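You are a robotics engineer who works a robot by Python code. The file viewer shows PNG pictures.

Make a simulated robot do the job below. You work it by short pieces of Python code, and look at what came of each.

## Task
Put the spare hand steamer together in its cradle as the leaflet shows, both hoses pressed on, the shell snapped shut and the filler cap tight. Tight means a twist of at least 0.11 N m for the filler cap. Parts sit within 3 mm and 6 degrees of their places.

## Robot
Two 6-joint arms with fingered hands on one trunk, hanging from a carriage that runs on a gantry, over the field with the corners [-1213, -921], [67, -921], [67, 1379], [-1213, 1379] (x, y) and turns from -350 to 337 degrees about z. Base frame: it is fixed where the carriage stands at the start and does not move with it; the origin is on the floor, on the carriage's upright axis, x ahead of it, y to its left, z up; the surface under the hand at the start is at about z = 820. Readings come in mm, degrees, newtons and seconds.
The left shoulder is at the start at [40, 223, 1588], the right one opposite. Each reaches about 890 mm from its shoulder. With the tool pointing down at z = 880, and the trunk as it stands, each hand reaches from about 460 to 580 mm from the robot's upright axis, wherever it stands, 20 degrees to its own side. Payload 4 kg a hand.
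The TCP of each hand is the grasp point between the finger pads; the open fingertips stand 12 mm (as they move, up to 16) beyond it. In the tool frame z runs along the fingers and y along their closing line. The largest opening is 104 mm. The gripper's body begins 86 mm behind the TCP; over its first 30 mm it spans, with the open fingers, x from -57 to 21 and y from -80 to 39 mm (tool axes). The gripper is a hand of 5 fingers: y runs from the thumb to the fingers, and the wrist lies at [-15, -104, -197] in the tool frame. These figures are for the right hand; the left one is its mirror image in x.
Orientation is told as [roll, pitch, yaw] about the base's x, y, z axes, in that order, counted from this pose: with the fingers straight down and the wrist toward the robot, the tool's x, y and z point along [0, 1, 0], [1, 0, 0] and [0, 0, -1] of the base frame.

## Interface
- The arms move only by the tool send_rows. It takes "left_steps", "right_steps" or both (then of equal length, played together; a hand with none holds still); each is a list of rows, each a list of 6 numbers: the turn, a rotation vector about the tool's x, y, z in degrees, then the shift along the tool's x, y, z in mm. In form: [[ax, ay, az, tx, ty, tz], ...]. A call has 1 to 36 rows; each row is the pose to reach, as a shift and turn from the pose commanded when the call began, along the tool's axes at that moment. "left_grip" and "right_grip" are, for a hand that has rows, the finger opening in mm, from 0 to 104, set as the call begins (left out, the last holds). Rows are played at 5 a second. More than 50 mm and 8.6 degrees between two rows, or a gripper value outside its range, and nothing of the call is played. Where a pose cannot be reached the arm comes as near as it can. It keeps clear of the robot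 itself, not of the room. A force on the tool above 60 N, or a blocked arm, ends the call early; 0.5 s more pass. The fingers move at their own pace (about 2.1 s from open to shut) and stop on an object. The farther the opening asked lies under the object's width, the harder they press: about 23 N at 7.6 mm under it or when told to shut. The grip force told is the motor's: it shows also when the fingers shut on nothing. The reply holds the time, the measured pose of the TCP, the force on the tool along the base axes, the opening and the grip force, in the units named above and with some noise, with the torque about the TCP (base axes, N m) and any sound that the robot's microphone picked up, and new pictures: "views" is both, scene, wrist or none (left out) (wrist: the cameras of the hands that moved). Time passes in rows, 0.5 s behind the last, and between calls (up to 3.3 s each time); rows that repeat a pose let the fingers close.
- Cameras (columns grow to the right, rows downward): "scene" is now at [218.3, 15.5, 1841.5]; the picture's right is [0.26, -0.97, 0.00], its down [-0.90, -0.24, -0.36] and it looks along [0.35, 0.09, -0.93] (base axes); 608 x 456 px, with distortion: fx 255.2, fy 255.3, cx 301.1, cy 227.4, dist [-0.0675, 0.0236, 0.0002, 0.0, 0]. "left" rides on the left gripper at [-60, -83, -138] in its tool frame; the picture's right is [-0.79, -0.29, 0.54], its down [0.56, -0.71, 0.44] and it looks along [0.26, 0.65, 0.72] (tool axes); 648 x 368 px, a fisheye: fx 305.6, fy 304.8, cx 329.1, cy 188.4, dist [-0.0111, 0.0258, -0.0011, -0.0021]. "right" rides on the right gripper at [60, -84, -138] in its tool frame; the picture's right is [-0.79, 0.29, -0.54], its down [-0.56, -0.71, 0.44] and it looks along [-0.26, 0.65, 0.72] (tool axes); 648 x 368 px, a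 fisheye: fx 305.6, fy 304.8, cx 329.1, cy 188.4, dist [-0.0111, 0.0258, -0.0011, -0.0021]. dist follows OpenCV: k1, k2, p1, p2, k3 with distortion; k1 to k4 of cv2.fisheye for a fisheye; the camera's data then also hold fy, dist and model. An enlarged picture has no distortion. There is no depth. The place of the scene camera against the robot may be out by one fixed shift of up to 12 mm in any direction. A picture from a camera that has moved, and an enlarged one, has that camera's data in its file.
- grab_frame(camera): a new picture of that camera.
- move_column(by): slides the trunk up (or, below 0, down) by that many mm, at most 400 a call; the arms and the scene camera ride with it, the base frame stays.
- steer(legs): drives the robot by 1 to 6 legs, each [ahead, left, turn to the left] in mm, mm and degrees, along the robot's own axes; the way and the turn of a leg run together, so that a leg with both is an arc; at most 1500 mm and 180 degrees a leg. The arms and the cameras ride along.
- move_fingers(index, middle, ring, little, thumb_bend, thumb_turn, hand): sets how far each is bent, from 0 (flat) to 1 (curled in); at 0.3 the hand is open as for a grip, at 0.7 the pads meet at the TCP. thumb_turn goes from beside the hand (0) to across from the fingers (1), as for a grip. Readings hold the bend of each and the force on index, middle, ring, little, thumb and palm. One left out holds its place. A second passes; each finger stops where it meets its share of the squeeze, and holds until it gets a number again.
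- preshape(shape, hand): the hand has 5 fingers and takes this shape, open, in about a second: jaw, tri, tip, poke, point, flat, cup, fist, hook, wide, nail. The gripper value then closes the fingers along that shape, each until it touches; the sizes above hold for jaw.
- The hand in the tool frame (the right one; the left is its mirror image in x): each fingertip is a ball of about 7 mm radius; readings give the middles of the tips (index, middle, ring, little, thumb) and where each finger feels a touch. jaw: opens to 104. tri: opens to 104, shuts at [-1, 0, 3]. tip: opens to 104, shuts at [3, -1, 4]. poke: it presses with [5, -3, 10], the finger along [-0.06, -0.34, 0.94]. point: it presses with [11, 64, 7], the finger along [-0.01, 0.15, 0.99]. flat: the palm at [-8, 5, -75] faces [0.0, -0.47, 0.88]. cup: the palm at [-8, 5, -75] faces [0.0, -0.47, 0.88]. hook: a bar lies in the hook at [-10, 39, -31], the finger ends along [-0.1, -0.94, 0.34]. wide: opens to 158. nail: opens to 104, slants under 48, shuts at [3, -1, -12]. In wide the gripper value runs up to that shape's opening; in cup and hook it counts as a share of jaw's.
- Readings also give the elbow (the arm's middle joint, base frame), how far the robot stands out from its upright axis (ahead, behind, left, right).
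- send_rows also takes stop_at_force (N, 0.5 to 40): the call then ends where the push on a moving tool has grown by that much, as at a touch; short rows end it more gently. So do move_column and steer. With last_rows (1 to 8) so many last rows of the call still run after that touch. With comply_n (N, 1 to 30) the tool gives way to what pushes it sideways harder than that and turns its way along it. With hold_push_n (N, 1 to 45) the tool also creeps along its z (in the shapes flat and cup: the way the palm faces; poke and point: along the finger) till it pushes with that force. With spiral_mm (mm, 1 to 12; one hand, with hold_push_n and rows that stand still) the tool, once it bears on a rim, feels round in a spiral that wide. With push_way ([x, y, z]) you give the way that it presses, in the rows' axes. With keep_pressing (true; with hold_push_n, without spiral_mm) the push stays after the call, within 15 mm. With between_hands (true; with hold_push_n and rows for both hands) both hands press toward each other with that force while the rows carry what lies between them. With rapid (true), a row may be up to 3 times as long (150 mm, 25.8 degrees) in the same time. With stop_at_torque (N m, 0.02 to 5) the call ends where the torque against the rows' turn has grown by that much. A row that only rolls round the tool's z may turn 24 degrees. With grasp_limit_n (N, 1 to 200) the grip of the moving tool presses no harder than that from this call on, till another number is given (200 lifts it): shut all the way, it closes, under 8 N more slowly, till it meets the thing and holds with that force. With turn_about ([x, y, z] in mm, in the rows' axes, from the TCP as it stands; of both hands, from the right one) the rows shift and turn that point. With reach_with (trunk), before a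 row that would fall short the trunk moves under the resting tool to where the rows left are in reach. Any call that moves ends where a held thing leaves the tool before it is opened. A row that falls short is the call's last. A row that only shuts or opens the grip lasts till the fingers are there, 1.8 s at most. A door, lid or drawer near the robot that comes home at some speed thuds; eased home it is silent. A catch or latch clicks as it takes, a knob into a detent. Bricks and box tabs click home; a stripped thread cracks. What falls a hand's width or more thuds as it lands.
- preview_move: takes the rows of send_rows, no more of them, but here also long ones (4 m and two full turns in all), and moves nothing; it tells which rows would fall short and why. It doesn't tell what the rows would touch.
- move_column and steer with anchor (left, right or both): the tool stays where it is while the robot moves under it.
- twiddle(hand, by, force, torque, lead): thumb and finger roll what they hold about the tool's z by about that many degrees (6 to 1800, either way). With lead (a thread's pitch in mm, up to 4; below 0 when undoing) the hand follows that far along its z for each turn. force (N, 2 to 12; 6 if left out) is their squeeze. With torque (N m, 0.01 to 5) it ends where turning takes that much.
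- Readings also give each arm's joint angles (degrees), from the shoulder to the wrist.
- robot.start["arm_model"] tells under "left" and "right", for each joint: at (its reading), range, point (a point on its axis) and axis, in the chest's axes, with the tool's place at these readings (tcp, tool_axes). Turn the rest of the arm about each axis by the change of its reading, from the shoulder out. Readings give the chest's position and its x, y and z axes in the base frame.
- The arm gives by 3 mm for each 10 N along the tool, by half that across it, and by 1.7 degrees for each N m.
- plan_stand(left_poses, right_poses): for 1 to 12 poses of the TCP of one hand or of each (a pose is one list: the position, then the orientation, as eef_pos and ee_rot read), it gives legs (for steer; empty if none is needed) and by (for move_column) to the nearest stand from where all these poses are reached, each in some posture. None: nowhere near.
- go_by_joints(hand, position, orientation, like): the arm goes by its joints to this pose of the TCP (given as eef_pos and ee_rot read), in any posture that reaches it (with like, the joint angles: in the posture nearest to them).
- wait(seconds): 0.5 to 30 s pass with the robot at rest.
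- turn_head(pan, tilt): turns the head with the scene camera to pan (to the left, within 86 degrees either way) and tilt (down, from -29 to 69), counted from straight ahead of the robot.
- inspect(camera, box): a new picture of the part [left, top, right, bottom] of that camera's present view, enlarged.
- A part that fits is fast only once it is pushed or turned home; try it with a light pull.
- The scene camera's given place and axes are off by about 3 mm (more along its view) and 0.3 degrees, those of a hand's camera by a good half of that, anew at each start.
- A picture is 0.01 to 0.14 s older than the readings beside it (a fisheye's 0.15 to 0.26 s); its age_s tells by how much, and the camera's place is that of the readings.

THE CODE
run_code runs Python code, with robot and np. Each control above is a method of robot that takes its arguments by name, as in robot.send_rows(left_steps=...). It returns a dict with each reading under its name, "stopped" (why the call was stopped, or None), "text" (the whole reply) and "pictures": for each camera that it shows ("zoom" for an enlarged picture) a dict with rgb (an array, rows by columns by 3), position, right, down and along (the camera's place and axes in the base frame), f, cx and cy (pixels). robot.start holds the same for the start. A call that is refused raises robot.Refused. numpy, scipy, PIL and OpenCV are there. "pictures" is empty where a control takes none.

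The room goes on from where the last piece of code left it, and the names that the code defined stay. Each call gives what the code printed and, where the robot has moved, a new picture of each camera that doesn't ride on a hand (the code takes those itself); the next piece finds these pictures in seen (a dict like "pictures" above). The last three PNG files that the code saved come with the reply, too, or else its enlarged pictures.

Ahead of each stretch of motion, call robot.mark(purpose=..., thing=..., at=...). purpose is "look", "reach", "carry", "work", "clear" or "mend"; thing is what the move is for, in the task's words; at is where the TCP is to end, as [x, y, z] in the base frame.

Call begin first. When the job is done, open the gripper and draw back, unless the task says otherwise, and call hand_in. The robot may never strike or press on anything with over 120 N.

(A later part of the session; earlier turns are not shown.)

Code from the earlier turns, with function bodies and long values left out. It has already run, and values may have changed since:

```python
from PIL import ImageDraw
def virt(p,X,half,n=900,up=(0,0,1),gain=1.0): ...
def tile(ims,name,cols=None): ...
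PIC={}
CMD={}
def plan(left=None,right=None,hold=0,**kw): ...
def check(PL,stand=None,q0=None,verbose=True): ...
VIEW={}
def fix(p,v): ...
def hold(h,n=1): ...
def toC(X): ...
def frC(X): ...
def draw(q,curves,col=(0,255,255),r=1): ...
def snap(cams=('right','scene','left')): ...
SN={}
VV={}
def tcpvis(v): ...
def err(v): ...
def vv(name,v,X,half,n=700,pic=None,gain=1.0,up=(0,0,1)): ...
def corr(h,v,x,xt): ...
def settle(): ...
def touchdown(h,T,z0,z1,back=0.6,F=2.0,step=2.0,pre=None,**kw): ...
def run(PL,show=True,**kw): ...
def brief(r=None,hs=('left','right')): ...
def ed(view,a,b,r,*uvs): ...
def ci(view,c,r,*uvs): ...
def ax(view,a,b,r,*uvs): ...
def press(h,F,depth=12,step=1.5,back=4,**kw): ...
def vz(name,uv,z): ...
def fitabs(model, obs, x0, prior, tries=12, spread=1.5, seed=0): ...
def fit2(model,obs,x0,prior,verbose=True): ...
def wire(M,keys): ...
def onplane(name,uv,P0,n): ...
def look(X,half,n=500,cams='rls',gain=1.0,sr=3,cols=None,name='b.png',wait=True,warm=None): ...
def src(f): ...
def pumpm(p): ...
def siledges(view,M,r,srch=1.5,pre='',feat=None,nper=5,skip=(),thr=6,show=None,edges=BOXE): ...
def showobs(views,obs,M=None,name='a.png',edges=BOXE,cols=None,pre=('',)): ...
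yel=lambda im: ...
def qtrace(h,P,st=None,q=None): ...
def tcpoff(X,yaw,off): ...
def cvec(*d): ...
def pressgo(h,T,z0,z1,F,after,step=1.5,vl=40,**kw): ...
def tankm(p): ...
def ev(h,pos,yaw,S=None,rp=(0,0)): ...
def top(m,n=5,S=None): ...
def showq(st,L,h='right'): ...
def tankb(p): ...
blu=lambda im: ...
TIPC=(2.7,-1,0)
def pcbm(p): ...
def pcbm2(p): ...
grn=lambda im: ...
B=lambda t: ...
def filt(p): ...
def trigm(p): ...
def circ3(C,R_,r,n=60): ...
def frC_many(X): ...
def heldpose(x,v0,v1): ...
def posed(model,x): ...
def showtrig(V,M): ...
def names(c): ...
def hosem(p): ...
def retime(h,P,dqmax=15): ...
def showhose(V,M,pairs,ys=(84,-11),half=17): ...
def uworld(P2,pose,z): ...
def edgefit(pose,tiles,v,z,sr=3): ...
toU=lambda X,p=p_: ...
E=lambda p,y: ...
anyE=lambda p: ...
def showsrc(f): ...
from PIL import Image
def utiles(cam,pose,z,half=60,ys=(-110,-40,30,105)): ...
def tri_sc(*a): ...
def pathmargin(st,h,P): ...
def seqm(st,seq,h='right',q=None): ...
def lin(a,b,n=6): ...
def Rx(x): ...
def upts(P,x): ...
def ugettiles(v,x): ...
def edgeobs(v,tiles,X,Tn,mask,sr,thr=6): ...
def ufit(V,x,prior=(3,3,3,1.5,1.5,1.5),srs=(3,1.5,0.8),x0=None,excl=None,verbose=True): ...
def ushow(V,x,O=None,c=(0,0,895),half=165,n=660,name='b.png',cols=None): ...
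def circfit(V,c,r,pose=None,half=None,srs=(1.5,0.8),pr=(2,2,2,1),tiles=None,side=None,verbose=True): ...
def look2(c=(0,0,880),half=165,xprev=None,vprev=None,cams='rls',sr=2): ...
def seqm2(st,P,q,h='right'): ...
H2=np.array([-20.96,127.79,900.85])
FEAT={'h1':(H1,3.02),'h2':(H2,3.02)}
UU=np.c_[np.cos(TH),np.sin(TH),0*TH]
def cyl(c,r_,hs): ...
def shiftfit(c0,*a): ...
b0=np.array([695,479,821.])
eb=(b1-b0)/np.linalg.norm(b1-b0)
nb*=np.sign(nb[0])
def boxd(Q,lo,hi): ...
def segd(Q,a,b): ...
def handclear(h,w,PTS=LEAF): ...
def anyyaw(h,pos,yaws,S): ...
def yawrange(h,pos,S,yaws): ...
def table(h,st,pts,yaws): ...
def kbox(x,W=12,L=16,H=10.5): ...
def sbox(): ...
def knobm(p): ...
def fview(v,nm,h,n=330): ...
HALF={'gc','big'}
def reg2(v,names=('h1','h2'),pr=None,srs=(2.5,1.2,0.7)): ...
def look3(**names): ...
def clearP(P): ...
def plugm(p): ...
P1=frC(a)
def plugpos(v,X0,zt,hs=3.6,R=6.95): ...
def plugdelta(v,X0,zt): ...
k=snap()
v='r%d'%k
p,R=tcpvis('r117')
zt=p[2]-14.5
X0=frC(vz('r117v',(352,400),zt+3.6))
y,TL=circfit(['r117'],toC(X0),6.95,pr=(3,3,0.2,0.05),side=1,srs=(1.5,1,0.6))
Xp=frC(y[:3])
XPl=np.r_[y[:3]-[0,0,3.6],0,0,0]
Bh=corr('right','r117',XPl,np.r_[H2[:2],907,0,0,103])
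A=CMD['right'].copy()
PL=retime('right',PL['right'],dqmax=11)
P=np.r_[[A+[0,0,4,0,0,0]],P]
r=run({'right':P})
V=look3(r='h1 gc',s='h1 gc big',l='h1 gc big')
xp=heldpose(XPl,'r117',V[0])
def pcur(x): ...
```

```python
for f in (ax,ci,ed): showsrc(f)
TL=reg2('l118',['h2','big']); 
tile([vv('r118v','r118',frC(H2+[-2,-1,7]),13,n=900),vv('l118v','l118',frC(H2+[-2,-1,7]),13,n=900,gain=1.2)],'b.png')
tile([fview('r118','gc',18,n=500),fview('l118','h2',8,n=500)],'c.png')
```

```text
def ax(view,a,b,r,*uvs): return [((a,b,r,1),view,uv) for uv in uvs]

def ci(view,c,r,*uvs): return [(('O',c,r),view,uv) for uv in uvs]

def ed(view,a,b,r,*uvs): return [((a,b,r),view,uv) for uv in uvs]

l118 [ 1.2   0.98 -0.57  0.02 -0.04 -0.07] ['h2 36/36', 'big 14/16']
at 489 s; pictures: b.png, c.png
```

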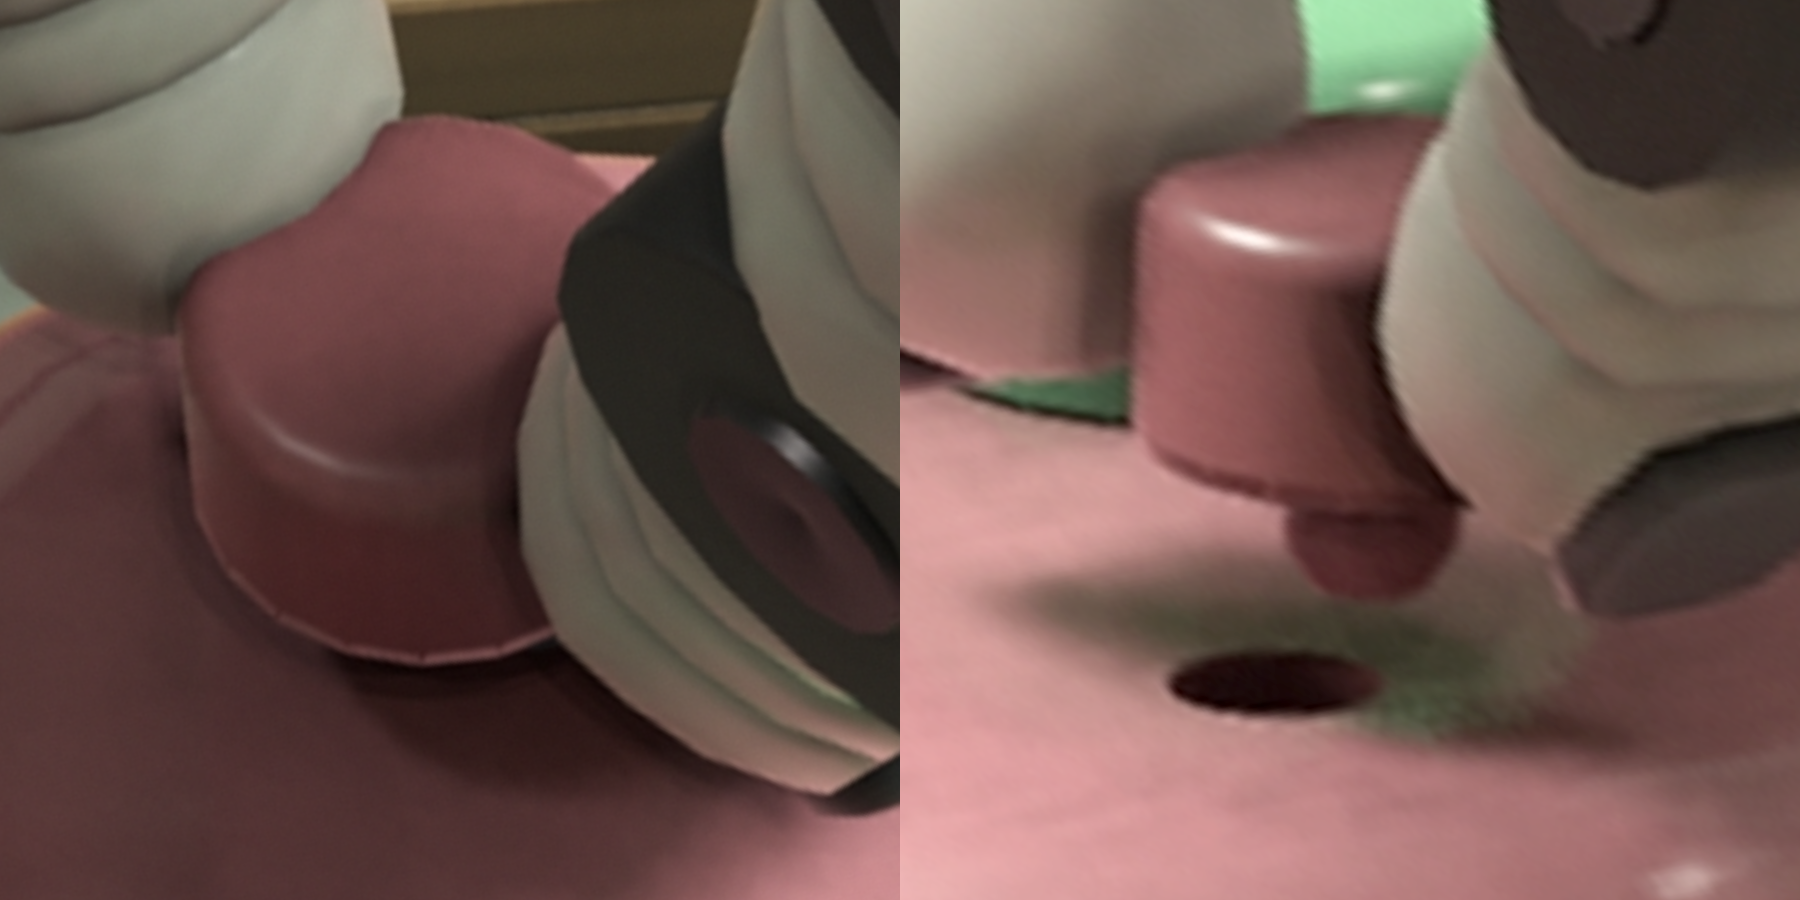

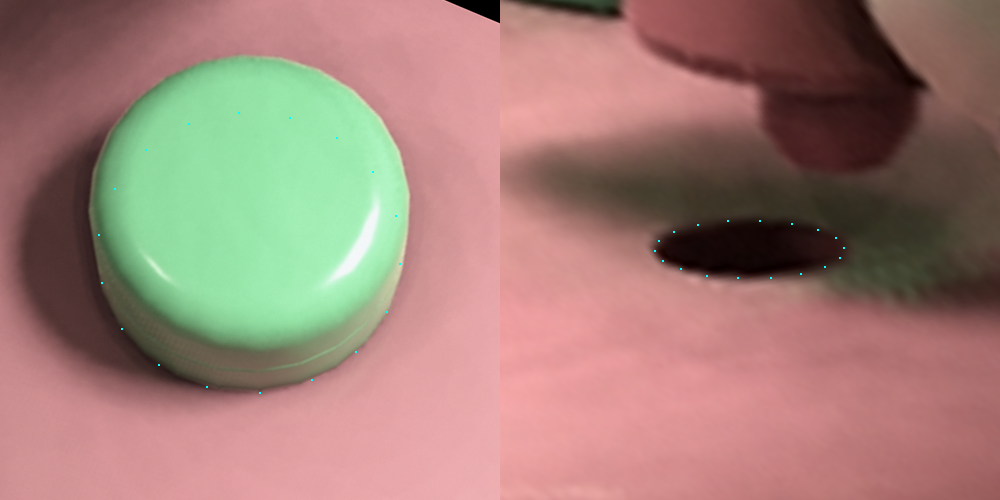

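```python
def plugm(p):
    R,r,hs,H,rt=p
    return {'c':(0,0,hs+4),'tip':(0,0,0),'hb':(0,0,hs),'tc':(0,0,H),'ta':(0,0,H-0.64),'tb':(0,0,H-0.08),'R':R,'Rb':R-0.1,'r':r,'Ra':R-0.42,'Rc':R-1.27,'rt':rt}
obs=ci('r118v','hb','Rb',(200,520),(232,578),(278,620),(345,652),(422,665),(500,657),(545,640))+ax('r118v','hb','tc','R',(181,340),(192,480))+ci('r118v','ta','Ra',(440,115),(515,127),(570,152),(612,186))
obs+=ax('l118v','hb','tc','R',(237,240),(233,410))+ci('l118v','hb','Rb',(255,462),(310,488),(385,505),(470,513),(560,508))+ax('l118v','tip','hb','r',(384,530),(558,533))+ci('l118v','tip','rt',(470,599))+ci('l118v','tb','Rc',(470,112),(540,118))
xp2,M=fit2(plugm,obs,np.r_[xp[:3],0,0,0,6.95,2.5,3.8,12.6,1.4],[2,2,2,4,4,.01,.1,.2,.5,.5,.2]); print(H2)
```

```text
pose [-23.82 127.29 903.85   7.3    2.2    0.     6.88   2.51   3.53  13.04   1.41] 
  sd [0.1  0.21 0.18 1.48 0.79 0.01 0.05 0.12 0.22 0.23 0.2 ] 
  res [0.07 0.06 0.   0.07 0.08 0.   0.04 0.01 0.09 0.12 0.03 0.05 0.11 0.07 0.05 0.25 0.31 0.03 0.11 0.05 0.06 0.06 0.04 0.1  0.02]
[-20.96 127.79 900.85]
at 489 s; pictures: none, as the robot has not moved
```

```python
def toolview(name,v,Xt=(3.3,-2.5,6),half=12,n=800,gain=1.3):
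    p,R=tcpvis(v); return virt(fix(PIC[name],v),p+R@np.array(Xt,float),half,n=n,up=-R[:,2],gain=gain)
a=toolview('r117v','r117',gain=1.7); b=toolview('r118v','r118',gain=1.1)
def grid(q):
    im=Image.fromarray(q['rgb']); d=ImageDraw.Draw(im,'RGBA')
    for g in range(0,800,50): d.line([(g,0),(g,800)],fill=(255,255,0,50)); d.line([(0,g),(800,g)],fill=(255,255,0,50))
    return im
tile([grid(a),grid(b)],'b.png')
```

```text
at 489 s; pictures: b.png
```

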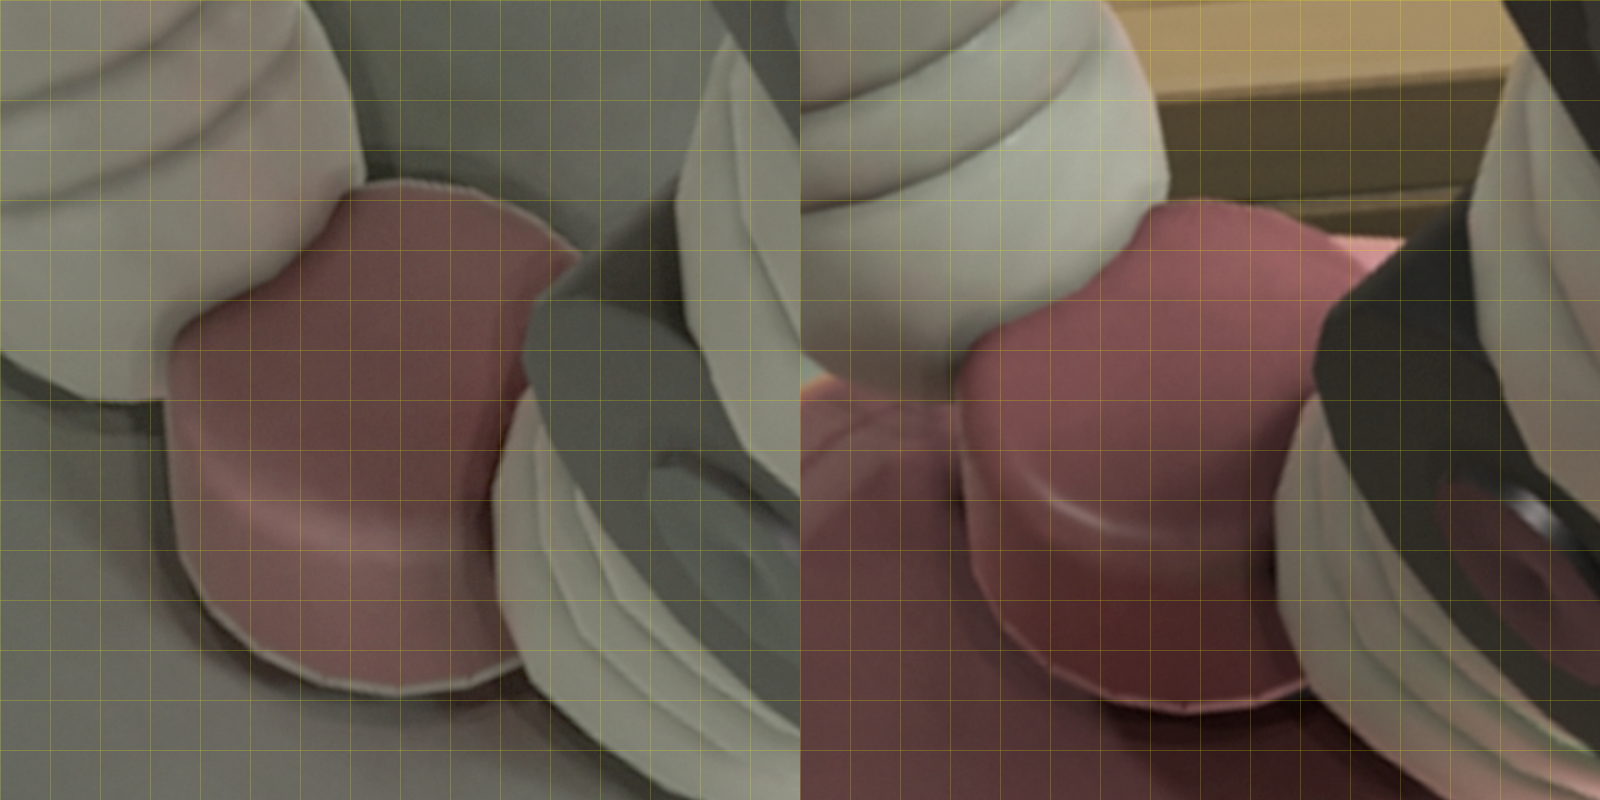

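```python
xp2,M=fit2(plugm,obs,np.r_[xp[:3],0,0,0,6.95,2.5,3.8,12.6,1.4],[2,2,2,0.7,2,.01,.1,.2,.5,.5,.2])
d=H2-xp2[:3]; T=CMD['right'].copy(); T[:3]+=cvec(d[0],d[1]-0.2,0); T[2]+=d[2]+1.6; print(d)
r=run({'right':np.array([T])}); settle()
V=look3(r='gc',l='h2 big')
x_=np.r_[H2+[0,0,1.6],0,0,0]
def pcur(x): return [upts(np.c_[r_*UU[:,:2],np.full(36,h)],x) for r_,h in((6.85,3.7),(6.5,12.3))]+[upts(np.c_[1.4*UU[::3,:2],np.zeros(12)],x)]
tile([draw(vv(v+'v',v,frC(H2+[0,0,7]),13,n=900),pcur(x_)) for v in V],'b.png')
```

```text
pose [-23.42 125.91 903.91   1.64   0.27  -0.     6.65   2.51   3.84  14.68   1.5 ] 
  sd [0.12 0.15 0.19 0.65 0.88 0.01 0.05 0.12 0.21 0.22 0.2 ] 
  res [0.14 0.03 0.17 0.27 0.29 0.21 0.17 0.16 0.13 0.48 0.38 0.26 0.13 0.21 0.32 0.04 0.03 0.11 0.19 0.16 0.08 0.07 0.37 0.61 0.37]
[ 2.46  1.88 -3.06]
t 489.9 stopped:  | base [47.2, 766.5, 17.8] z 1410.6
  right [468.7, 355.1, 918.8] [0.2, 0.2, 118.2] F [-0.5, -0.2, -0.7] open 6.8 grip 7.8 m-c [-0.6 -0.8  0.8]
  + right_touch [[6.7, 3.4, 3.7], None, None, None, [2.4, -7.5, 2.7]]
snap 119
r119 [-0.92 -0.66 -1.7  -0.01  0.03  0.01] ['gc 15/19']
l119 [ 1.19  0.8  -0.46  0.01 -0.05 -0.06] ['h2 36/36', 'big 12/16']
at 490 s; pictures: scene, b.png
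```

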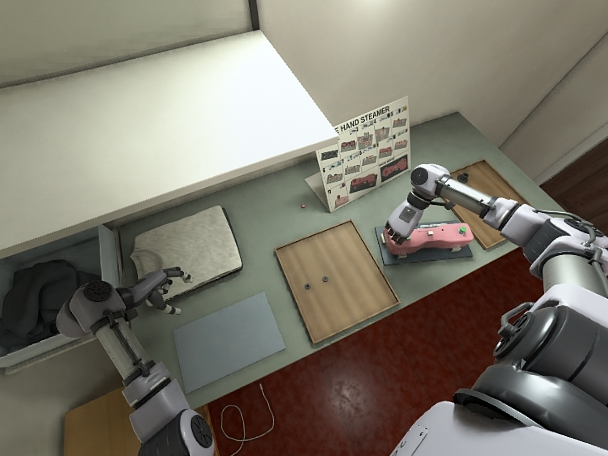

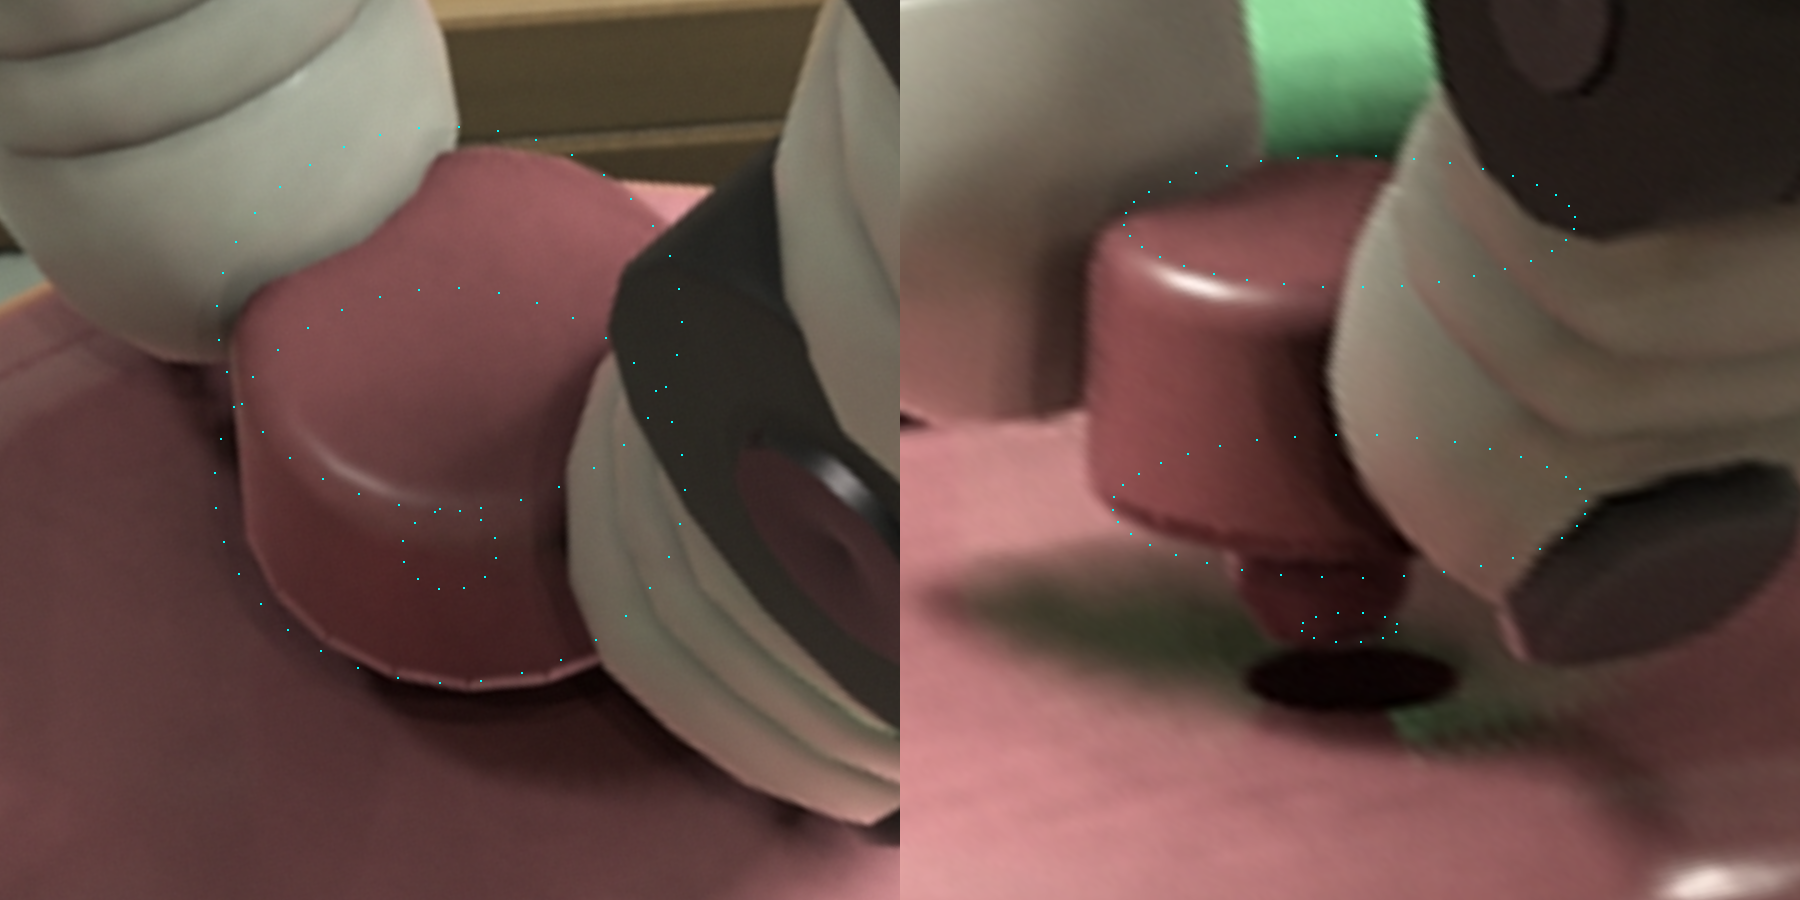

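```python
T=CMD['right'].copy(); T[:3]+=cvec(-0.9,0.4,0)
robot.mark(purpose='work',thing='red plug',at=[float(T[0]),float(T[1]),913.0])
r=run({'right':np.r_[[T],lin(T,T-[0,0,8,0,0,0],8)]},stop_at_force=2.5); settle(); brief(hs=['right'])
V=look3(r='gc',l='big')
def pcur(x): return [upts(np.c_[r_*UU[:,:2],np.full(36,h)],x) for r_,h in((6.85,4.3),(6.5,12.3))]
tile([draw(vv(v+'v',v,frC(H2+[0,0,4]),13,n=900),pcur(np.r_[H2-[0,0,4.3],0,0,0])) for v in V],'b.png')
```

```text
t 492.4 stopped: stopped in row 7 (right hand): the force on the tool changed by as much as was asked; the commanded pose now l | base [47.2, 766.5, 17.8] z 1410.5
  right [467.5, 355.8, 914.9] [0.2, 0.2, 118.2] F [-0.9, 0.0, 0.1] open 6.8 grip 7.8 m-c [0. 0. 0.]
  + right_touch [[6.9, 5.5, 5.0], None, None, None, [1.3, -8.4, 3.4]]
t 492.9 stopped:  | base [47.2, 766.5, 17.8] z 1410.5
  right [467.5, 355.8, 915.0] [0.2, 0.2, 118.2] F [-0.1, -0.1, 0.9] open 6.8 grip 8.1 m-c [0.  0.  0.1]
  + right_mean force [-0.34, 0.02, 0.41]
  + right_touch [[6.7, 4.5, 4.6], None, None, None, [2.3, -8.7, 2.8]]
snap 120
r120 [-1.49 -1.3  -0.64  0.    0.02  0.01] ['gc 16/19']
l120 [ 0.64  0.6  -0.42  0.02 -0.03 -0.07] ['big 14/15']
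at 493 s; pictures: scene, b.png
```

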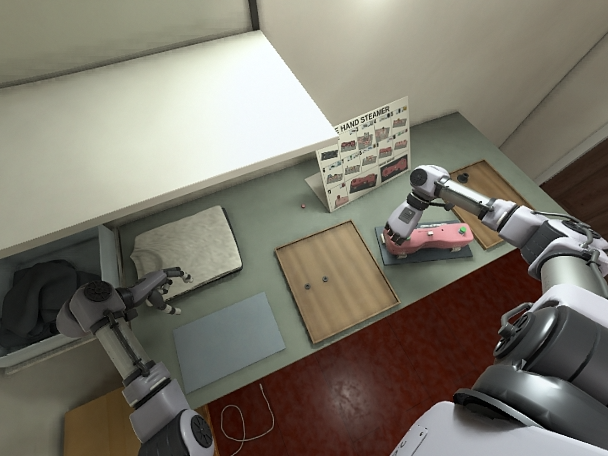

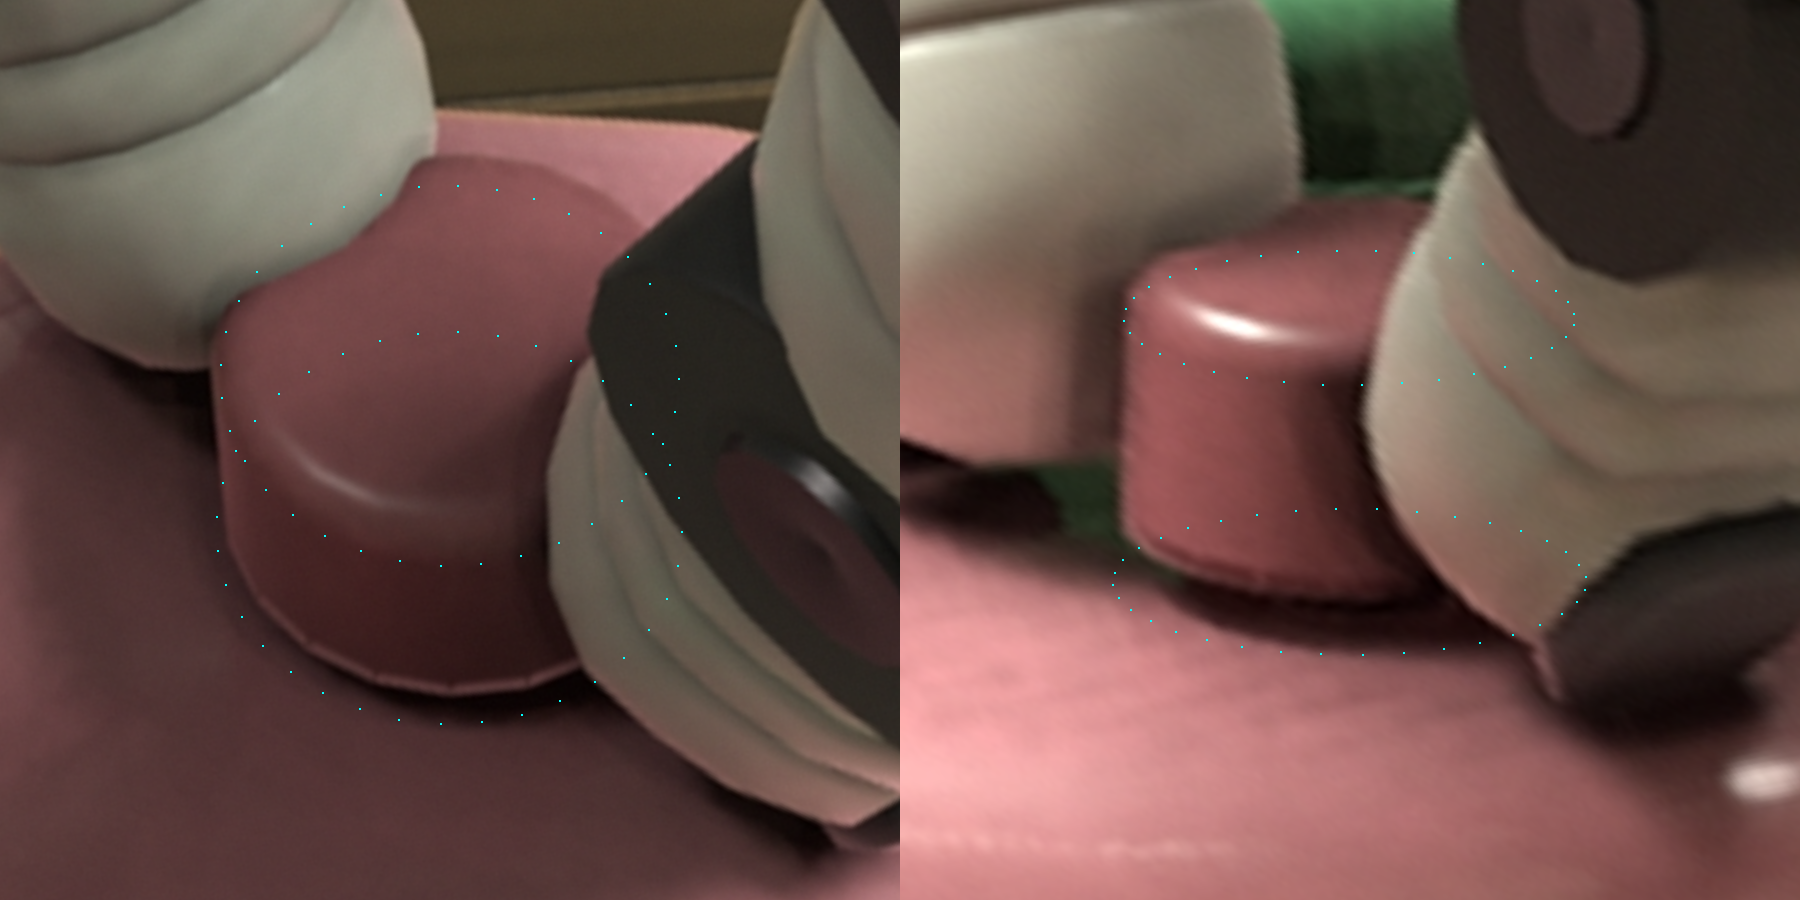

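```python
T=CMD['right'].copy()
r=run({'right':np.array([T+[0,0,0.4,0,0,0]])},right_grip=19,show=True)
r=run({'right':lin(T,T+[0,0,11.5,0,0,0],2)}); settle()
V=look3(r='gc',l='big')
tile([draw(vv(v+'v',v,frC(H2+[0,0,6]),16,n=800),pcur(np.r_[H2-[0,0,4.3],0,0,0])) for v in V],'b.png')
```

```text
t 494.4 stopped:  | base [47.2, 766.5, 17.8] z 1410.5
  right [467.6, 355.8, 914.9] [0.1, 0.4, 118.2] F [0.1, 1.0, 0.8] open 20.2 grip 0.1 m-c [ 0.1  0.  -0.4]
t 495.3 stopped:  | base [47.2, 766.5, 17.8] z 1410.5
  right [468.7, 354.1, 925.8] [0.1, 0.4, 118.2] F [-0.2, 0.0, -0.2] open 19.5 grip 0.0 m-c [ 1.2 -1.7 -0.6]
snap 121
r121 [ 1.03 -3.36 -1.48 -0.01  0.02  0.01] ['gc 7/13']
l121 [ 0.42  0.44 -0.37  0.03 -0.02 -0.06] ['big 13/13']
at 496 s; pictures: scene, b.png
```

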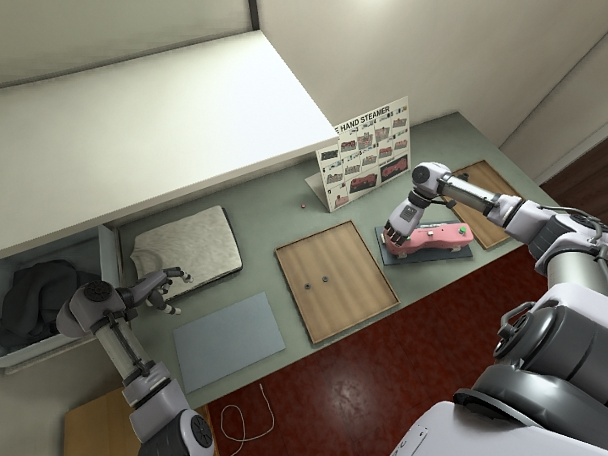

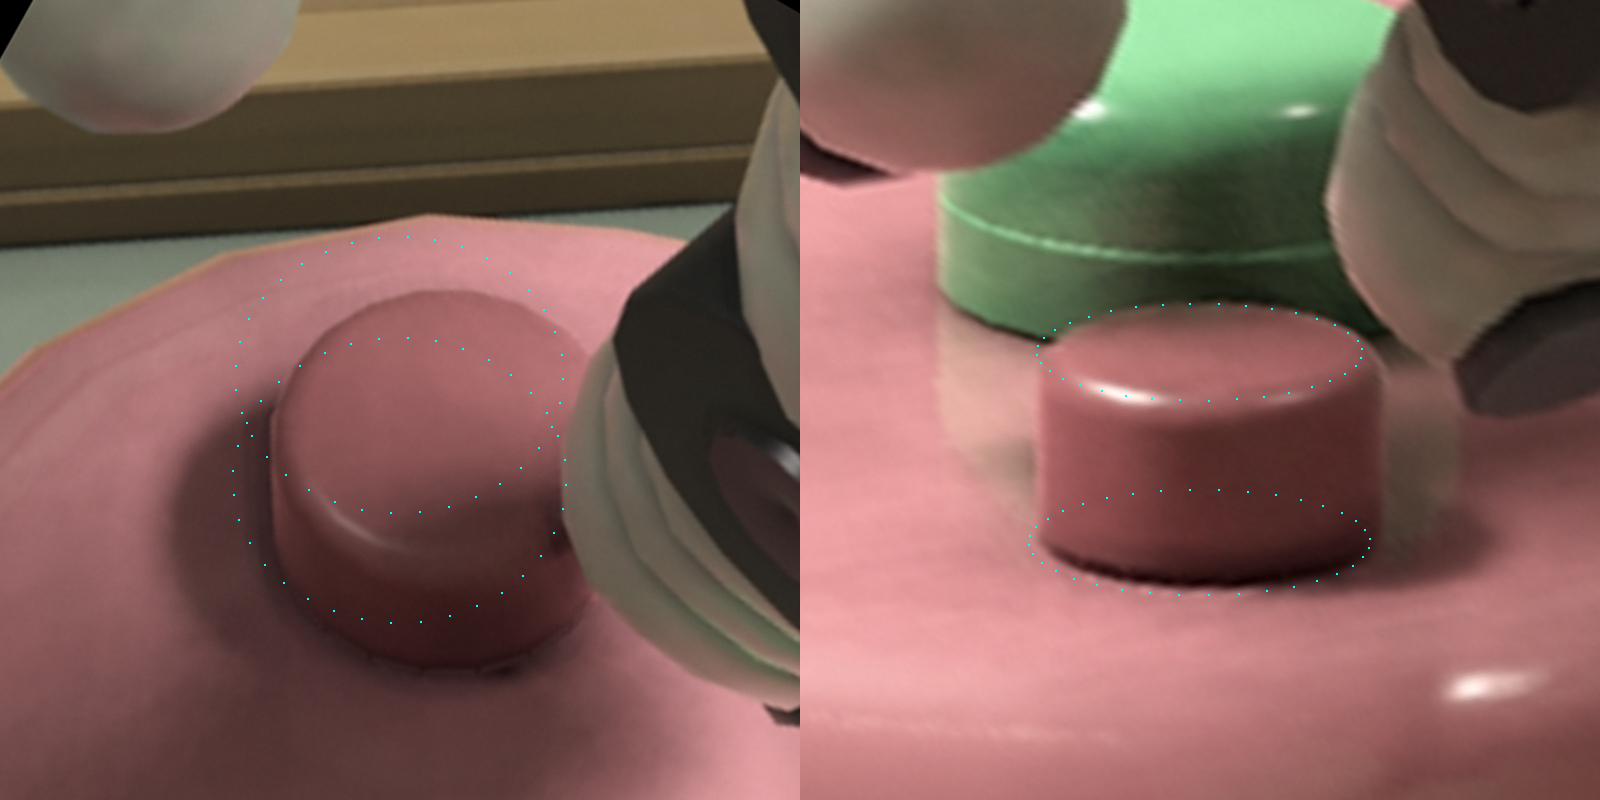

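```python
r=run(hold('right',1),right_grip=0,grasp_limit_n=12,show=False)
r=press('right',14,depth=18,step=1.5,back=13); print([l for l in r['text'].split('\n') if 'heard' in l or 'touch in' in l or 'stopped' in l])
settle(); V=look3(l='big')
tile([draw(vv(v+'v',v,frC(H2+[0,0,6]),20,n=700),pcur(np.r_[H2-[0,0,4.3],0,0,0])) for v in V],'b.png')
```

```text
t 500.3 stopped:  | base [47.2, 766.5, 17.8] z 1410.5
  right [467.5, 355.2, 931.1] [0.1, 0.4, 118.2] F [0.5, -0.2, -0.5] open 0.0 grip 11.8 m-c [0. 0. 0.]
  + a touch in row 10; it went on from row 13 
  + heard snap
['a touch in row 10; it went on from row 13', 'heard: snap']
snap 122
l122 [ 0.23  0.33 -0.37  0.04 -0.02 -0.05] ['big 14/15']
at 501 s; pictures: scene, b.png
```

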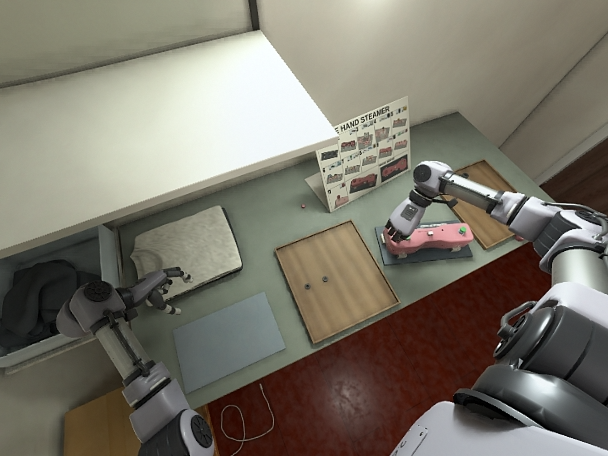

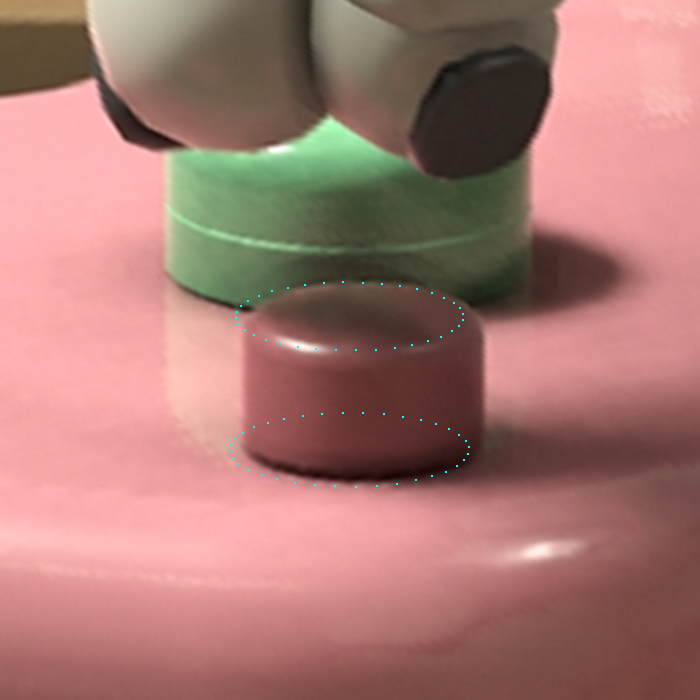

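```python
FEAT['p2']=(H2.copy(),6.9); HALF.add('p2')
q=vv('s122lf','s122' if 's122' in VIEW else 's118',np.array([750,500,900.]),190,n=900)
ed_=np.array([b0+nb*0.58*z+[0,0,z] for z in np.arange(0,262,10)])
tile([draw(q,[ed_,np.array([b0+eb*s for s in range(0,200,10)]),P1[None]],r=2)],'b.png')
P1=np.array([759.6,561.2,833.3])
for yw in(-5,0,5,10,15):
    G=np.r_[tcpoff(np.r_[P1[:2],860],yw,TIPC)[:3],0,0,yw]; print(yw,[round(handclear('right',G+[0,0,dz,0,0,0]),1) for dz in(-28,0,25,50)])
G=np.r_[tcpoff(np.r_[P1[:2],860],6,TIPC)[:3],0,0,6]; A=CMD['right'].copy()
PL=plan(right=[A+[5,8,12,0,0,-3],np.r_[570,490,940,0,0,78],np.r_[660,585,905,0,0,28],G+[-25,12,18,0,0,1],G],blend=40); PL=retime('right',PL['right'],dqmax=12); check(PL); print(clearP(PL['right']))
```

```text
-5 [np.float64(8.5), np.float64(5.0), np.float64(3.6), np.float64(3.6)]
0 [np.float64(10.2), np.float64(8.0), np.float64(6.3), np.float64(6.3)]
5 [np.float64(11.3), np.float64(10.6), np.float64(9.8), np.float64(9.5)]
10 [np.float64(11.0), np.float64(11.0), np.float64(11.0), np.float64(11.6)]
15 [np.float64(9.3), np.float64(9.3), np.float64(9.3), np.float64(11.1)]
right rows 18 margins [49. 35. 34. 61. 30. 66.] err 0.0 maxdq 10 qend [ 27.  13.  54.   8. -45.   6.] elbow [ 349.  548. 1126.] wrist [ 659.  533. 1057.]
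11
at 503 s; pictures: b.png
```

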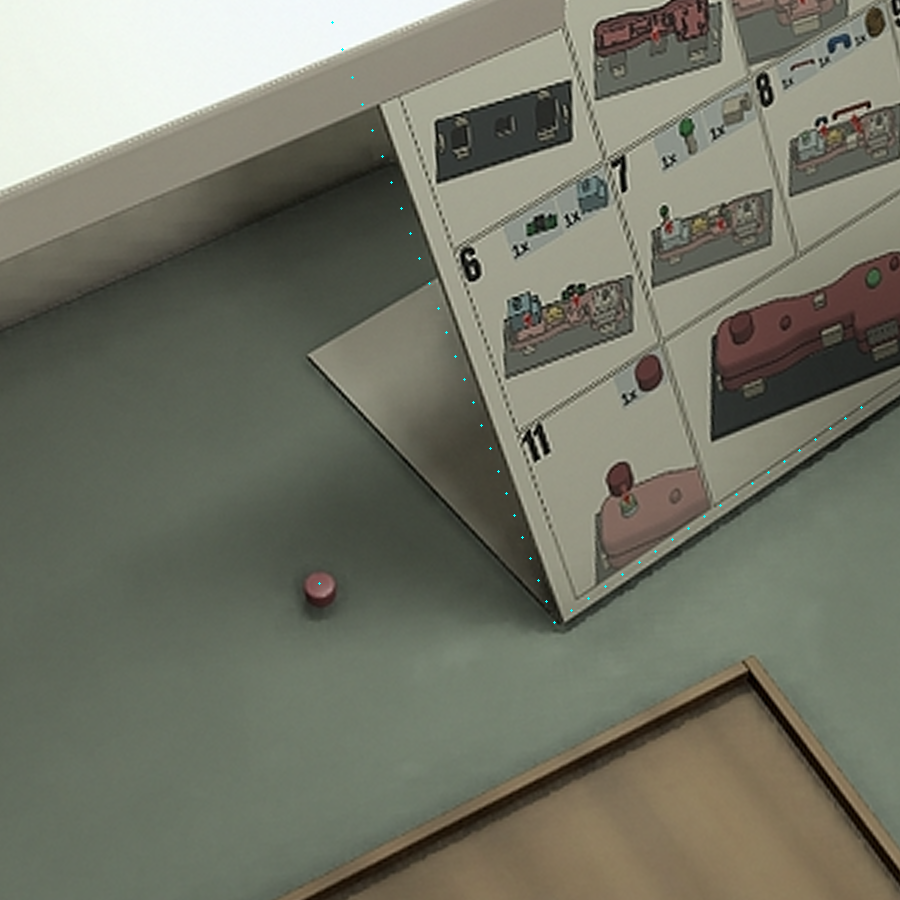

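```python
G=np.r_[tcpoff(np.r_[P1[:2],860],9,TIPC)[:3],0,0,9]
PL=plan(right=[A+[5,8,12,0,0,-3],np.r_[570,490,940,0,0,78],np.r_[660,590,905,0,0,28],G+[-25,14,18,0,0,1],G],blend=40); PL=retime('right',PL['right'],dqmax=12); print(clearP(PL['right']))
robot.mark(purpose='reach',thing='red plug',at=[float(G[0]),float(G[1]),834.5])
r=run(PL,right_grip=24,grasp_limit_n=200); settle(); k=snap(); v='r%d'%k; print(tcpvis(v)[0],err(v))
zt=820.5+tcpvis(v)[0][2]-SN[k]['meas']['right'][0][2]+0.3
Xp,d=plugdelta(v,P1,zt)
tile([draw(vv(v+'v',v,P1-[0,0,6],14,n=660,gain=1.4),cyl(toC(Xp),6.85,[0,7.2])),vv('l%dv'%k,'l%d'%k,P1-[0,0,6],30,n=660,gain=1.3),vv('l%dw'%k,'l%d'%k,P1+[0,-50,90],120,n=660,gain=1.3)],'b.png')
```

```text
11
t 507.4 stopped:  | base [47.1, 766.5, 17.8] z 1410.6
  right [762.1, 558.2, 861.4] [0.2, -0.2, 8.6] F [0.2, 0.1, 0.5] open 25.3 grip 0.0 m-c [ 1.1 -0.5  1.4]
snap 123
[762.6  560.08 863.27] [1.59 1.39 3.27]
[190.71 423.13 826.27   6.98] ['r123 20/20']
plug [759.96 562.93 826.27] in tool [ 3.1  -2.43 37.  ] delta [-1.62 -0.15 -0.01]
at 508 s; pictures: scene, b.png
```

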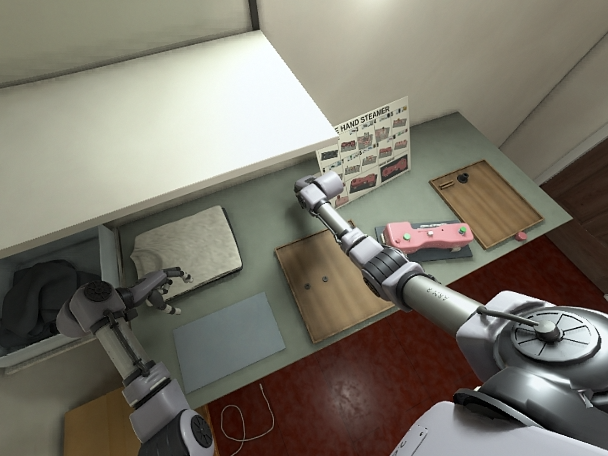

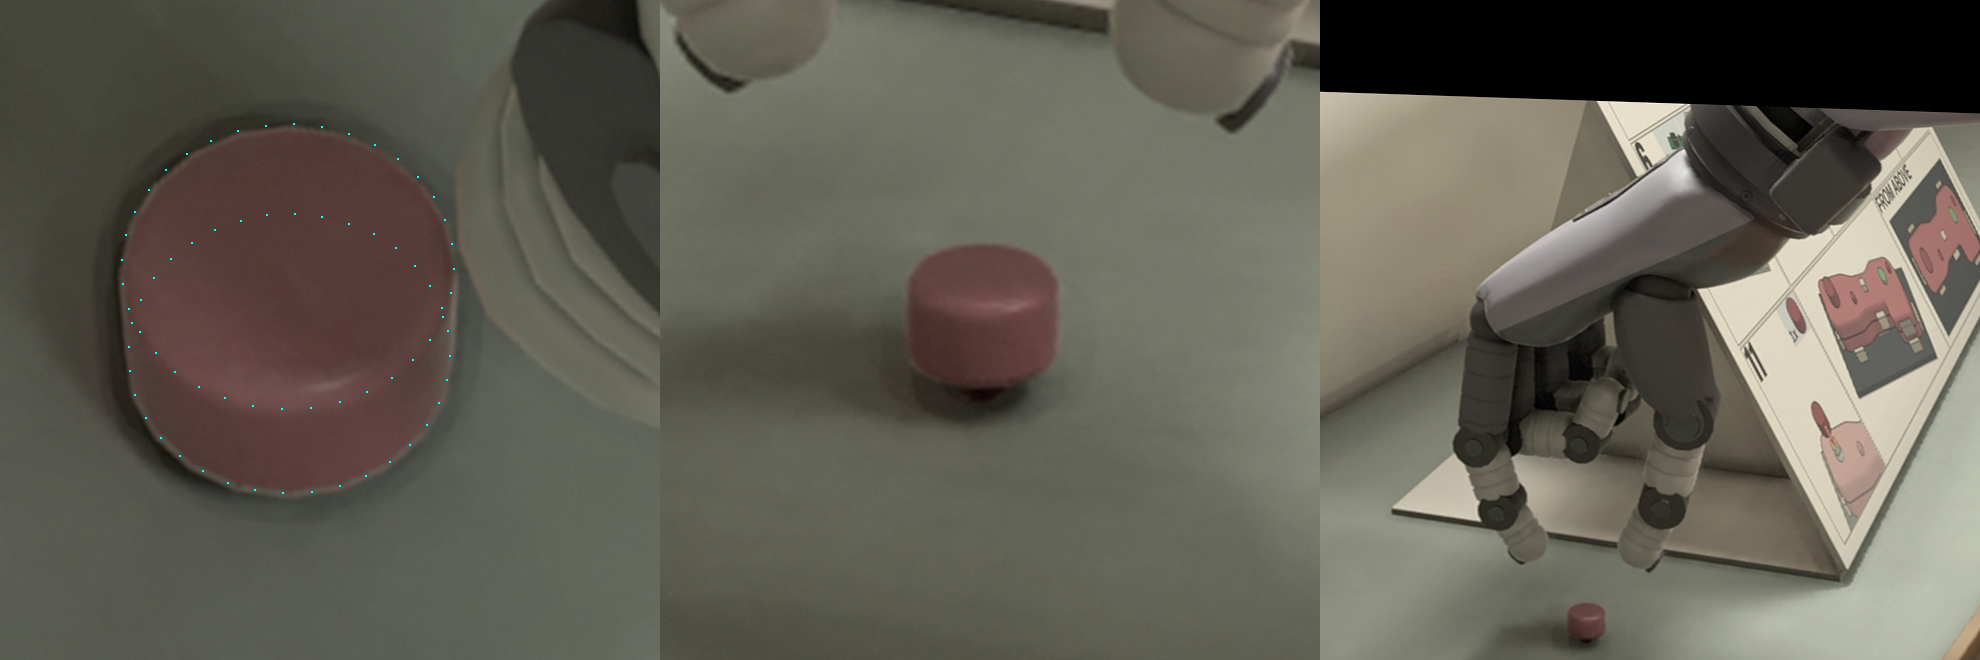

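```python
G=CMD['right'].copy(); G[:2]+=[-1.1,0.2]
r=touchdown('right',G,837.5,826,back=2.7,F=1.5,step=1.5)
settle(); k=snap(); v='r%d'%k; print(tcpvis(v)[0],err(v))
zt=tcpvis(v)[0][2]-14.3
Xp,d=plugdelta(v,Xp,zt)
tile([draw(vv(v+'v',v,Xp+[0,0,4],16,n=660,gain=1.4),cyl(toC(Xp),6.85,[0])),vv('l%dv'%k,'l%d'%k,Xp+[0,0,4],25,n=660,gain=1.3)],'b.png')
```

```text
t 511.2 stopped:  | base [47.2, 766.5, 17.8] z 1410.5
  right [761.2, 558.1, 834.8] [0.1, -0.5, 8.7] F [-0.5, 0.0, 0.5] open 25.4 grip 0.1 m-c [0. 0. 0.]
  + a touch in row 9; it went on from row 11 
snap 124
[761.04 559.37 835.47] [-0.16  1.27  0.67]
[190.62 421.91 824.77   6.98] ['r124 20/20']
plug [759.48 561.81 824.77] in tool [ 2.6  -1.25 10.7 ] delta [-0.38 -0.46 -0.  ]
at 512 s; pictures: scene, b.png
```

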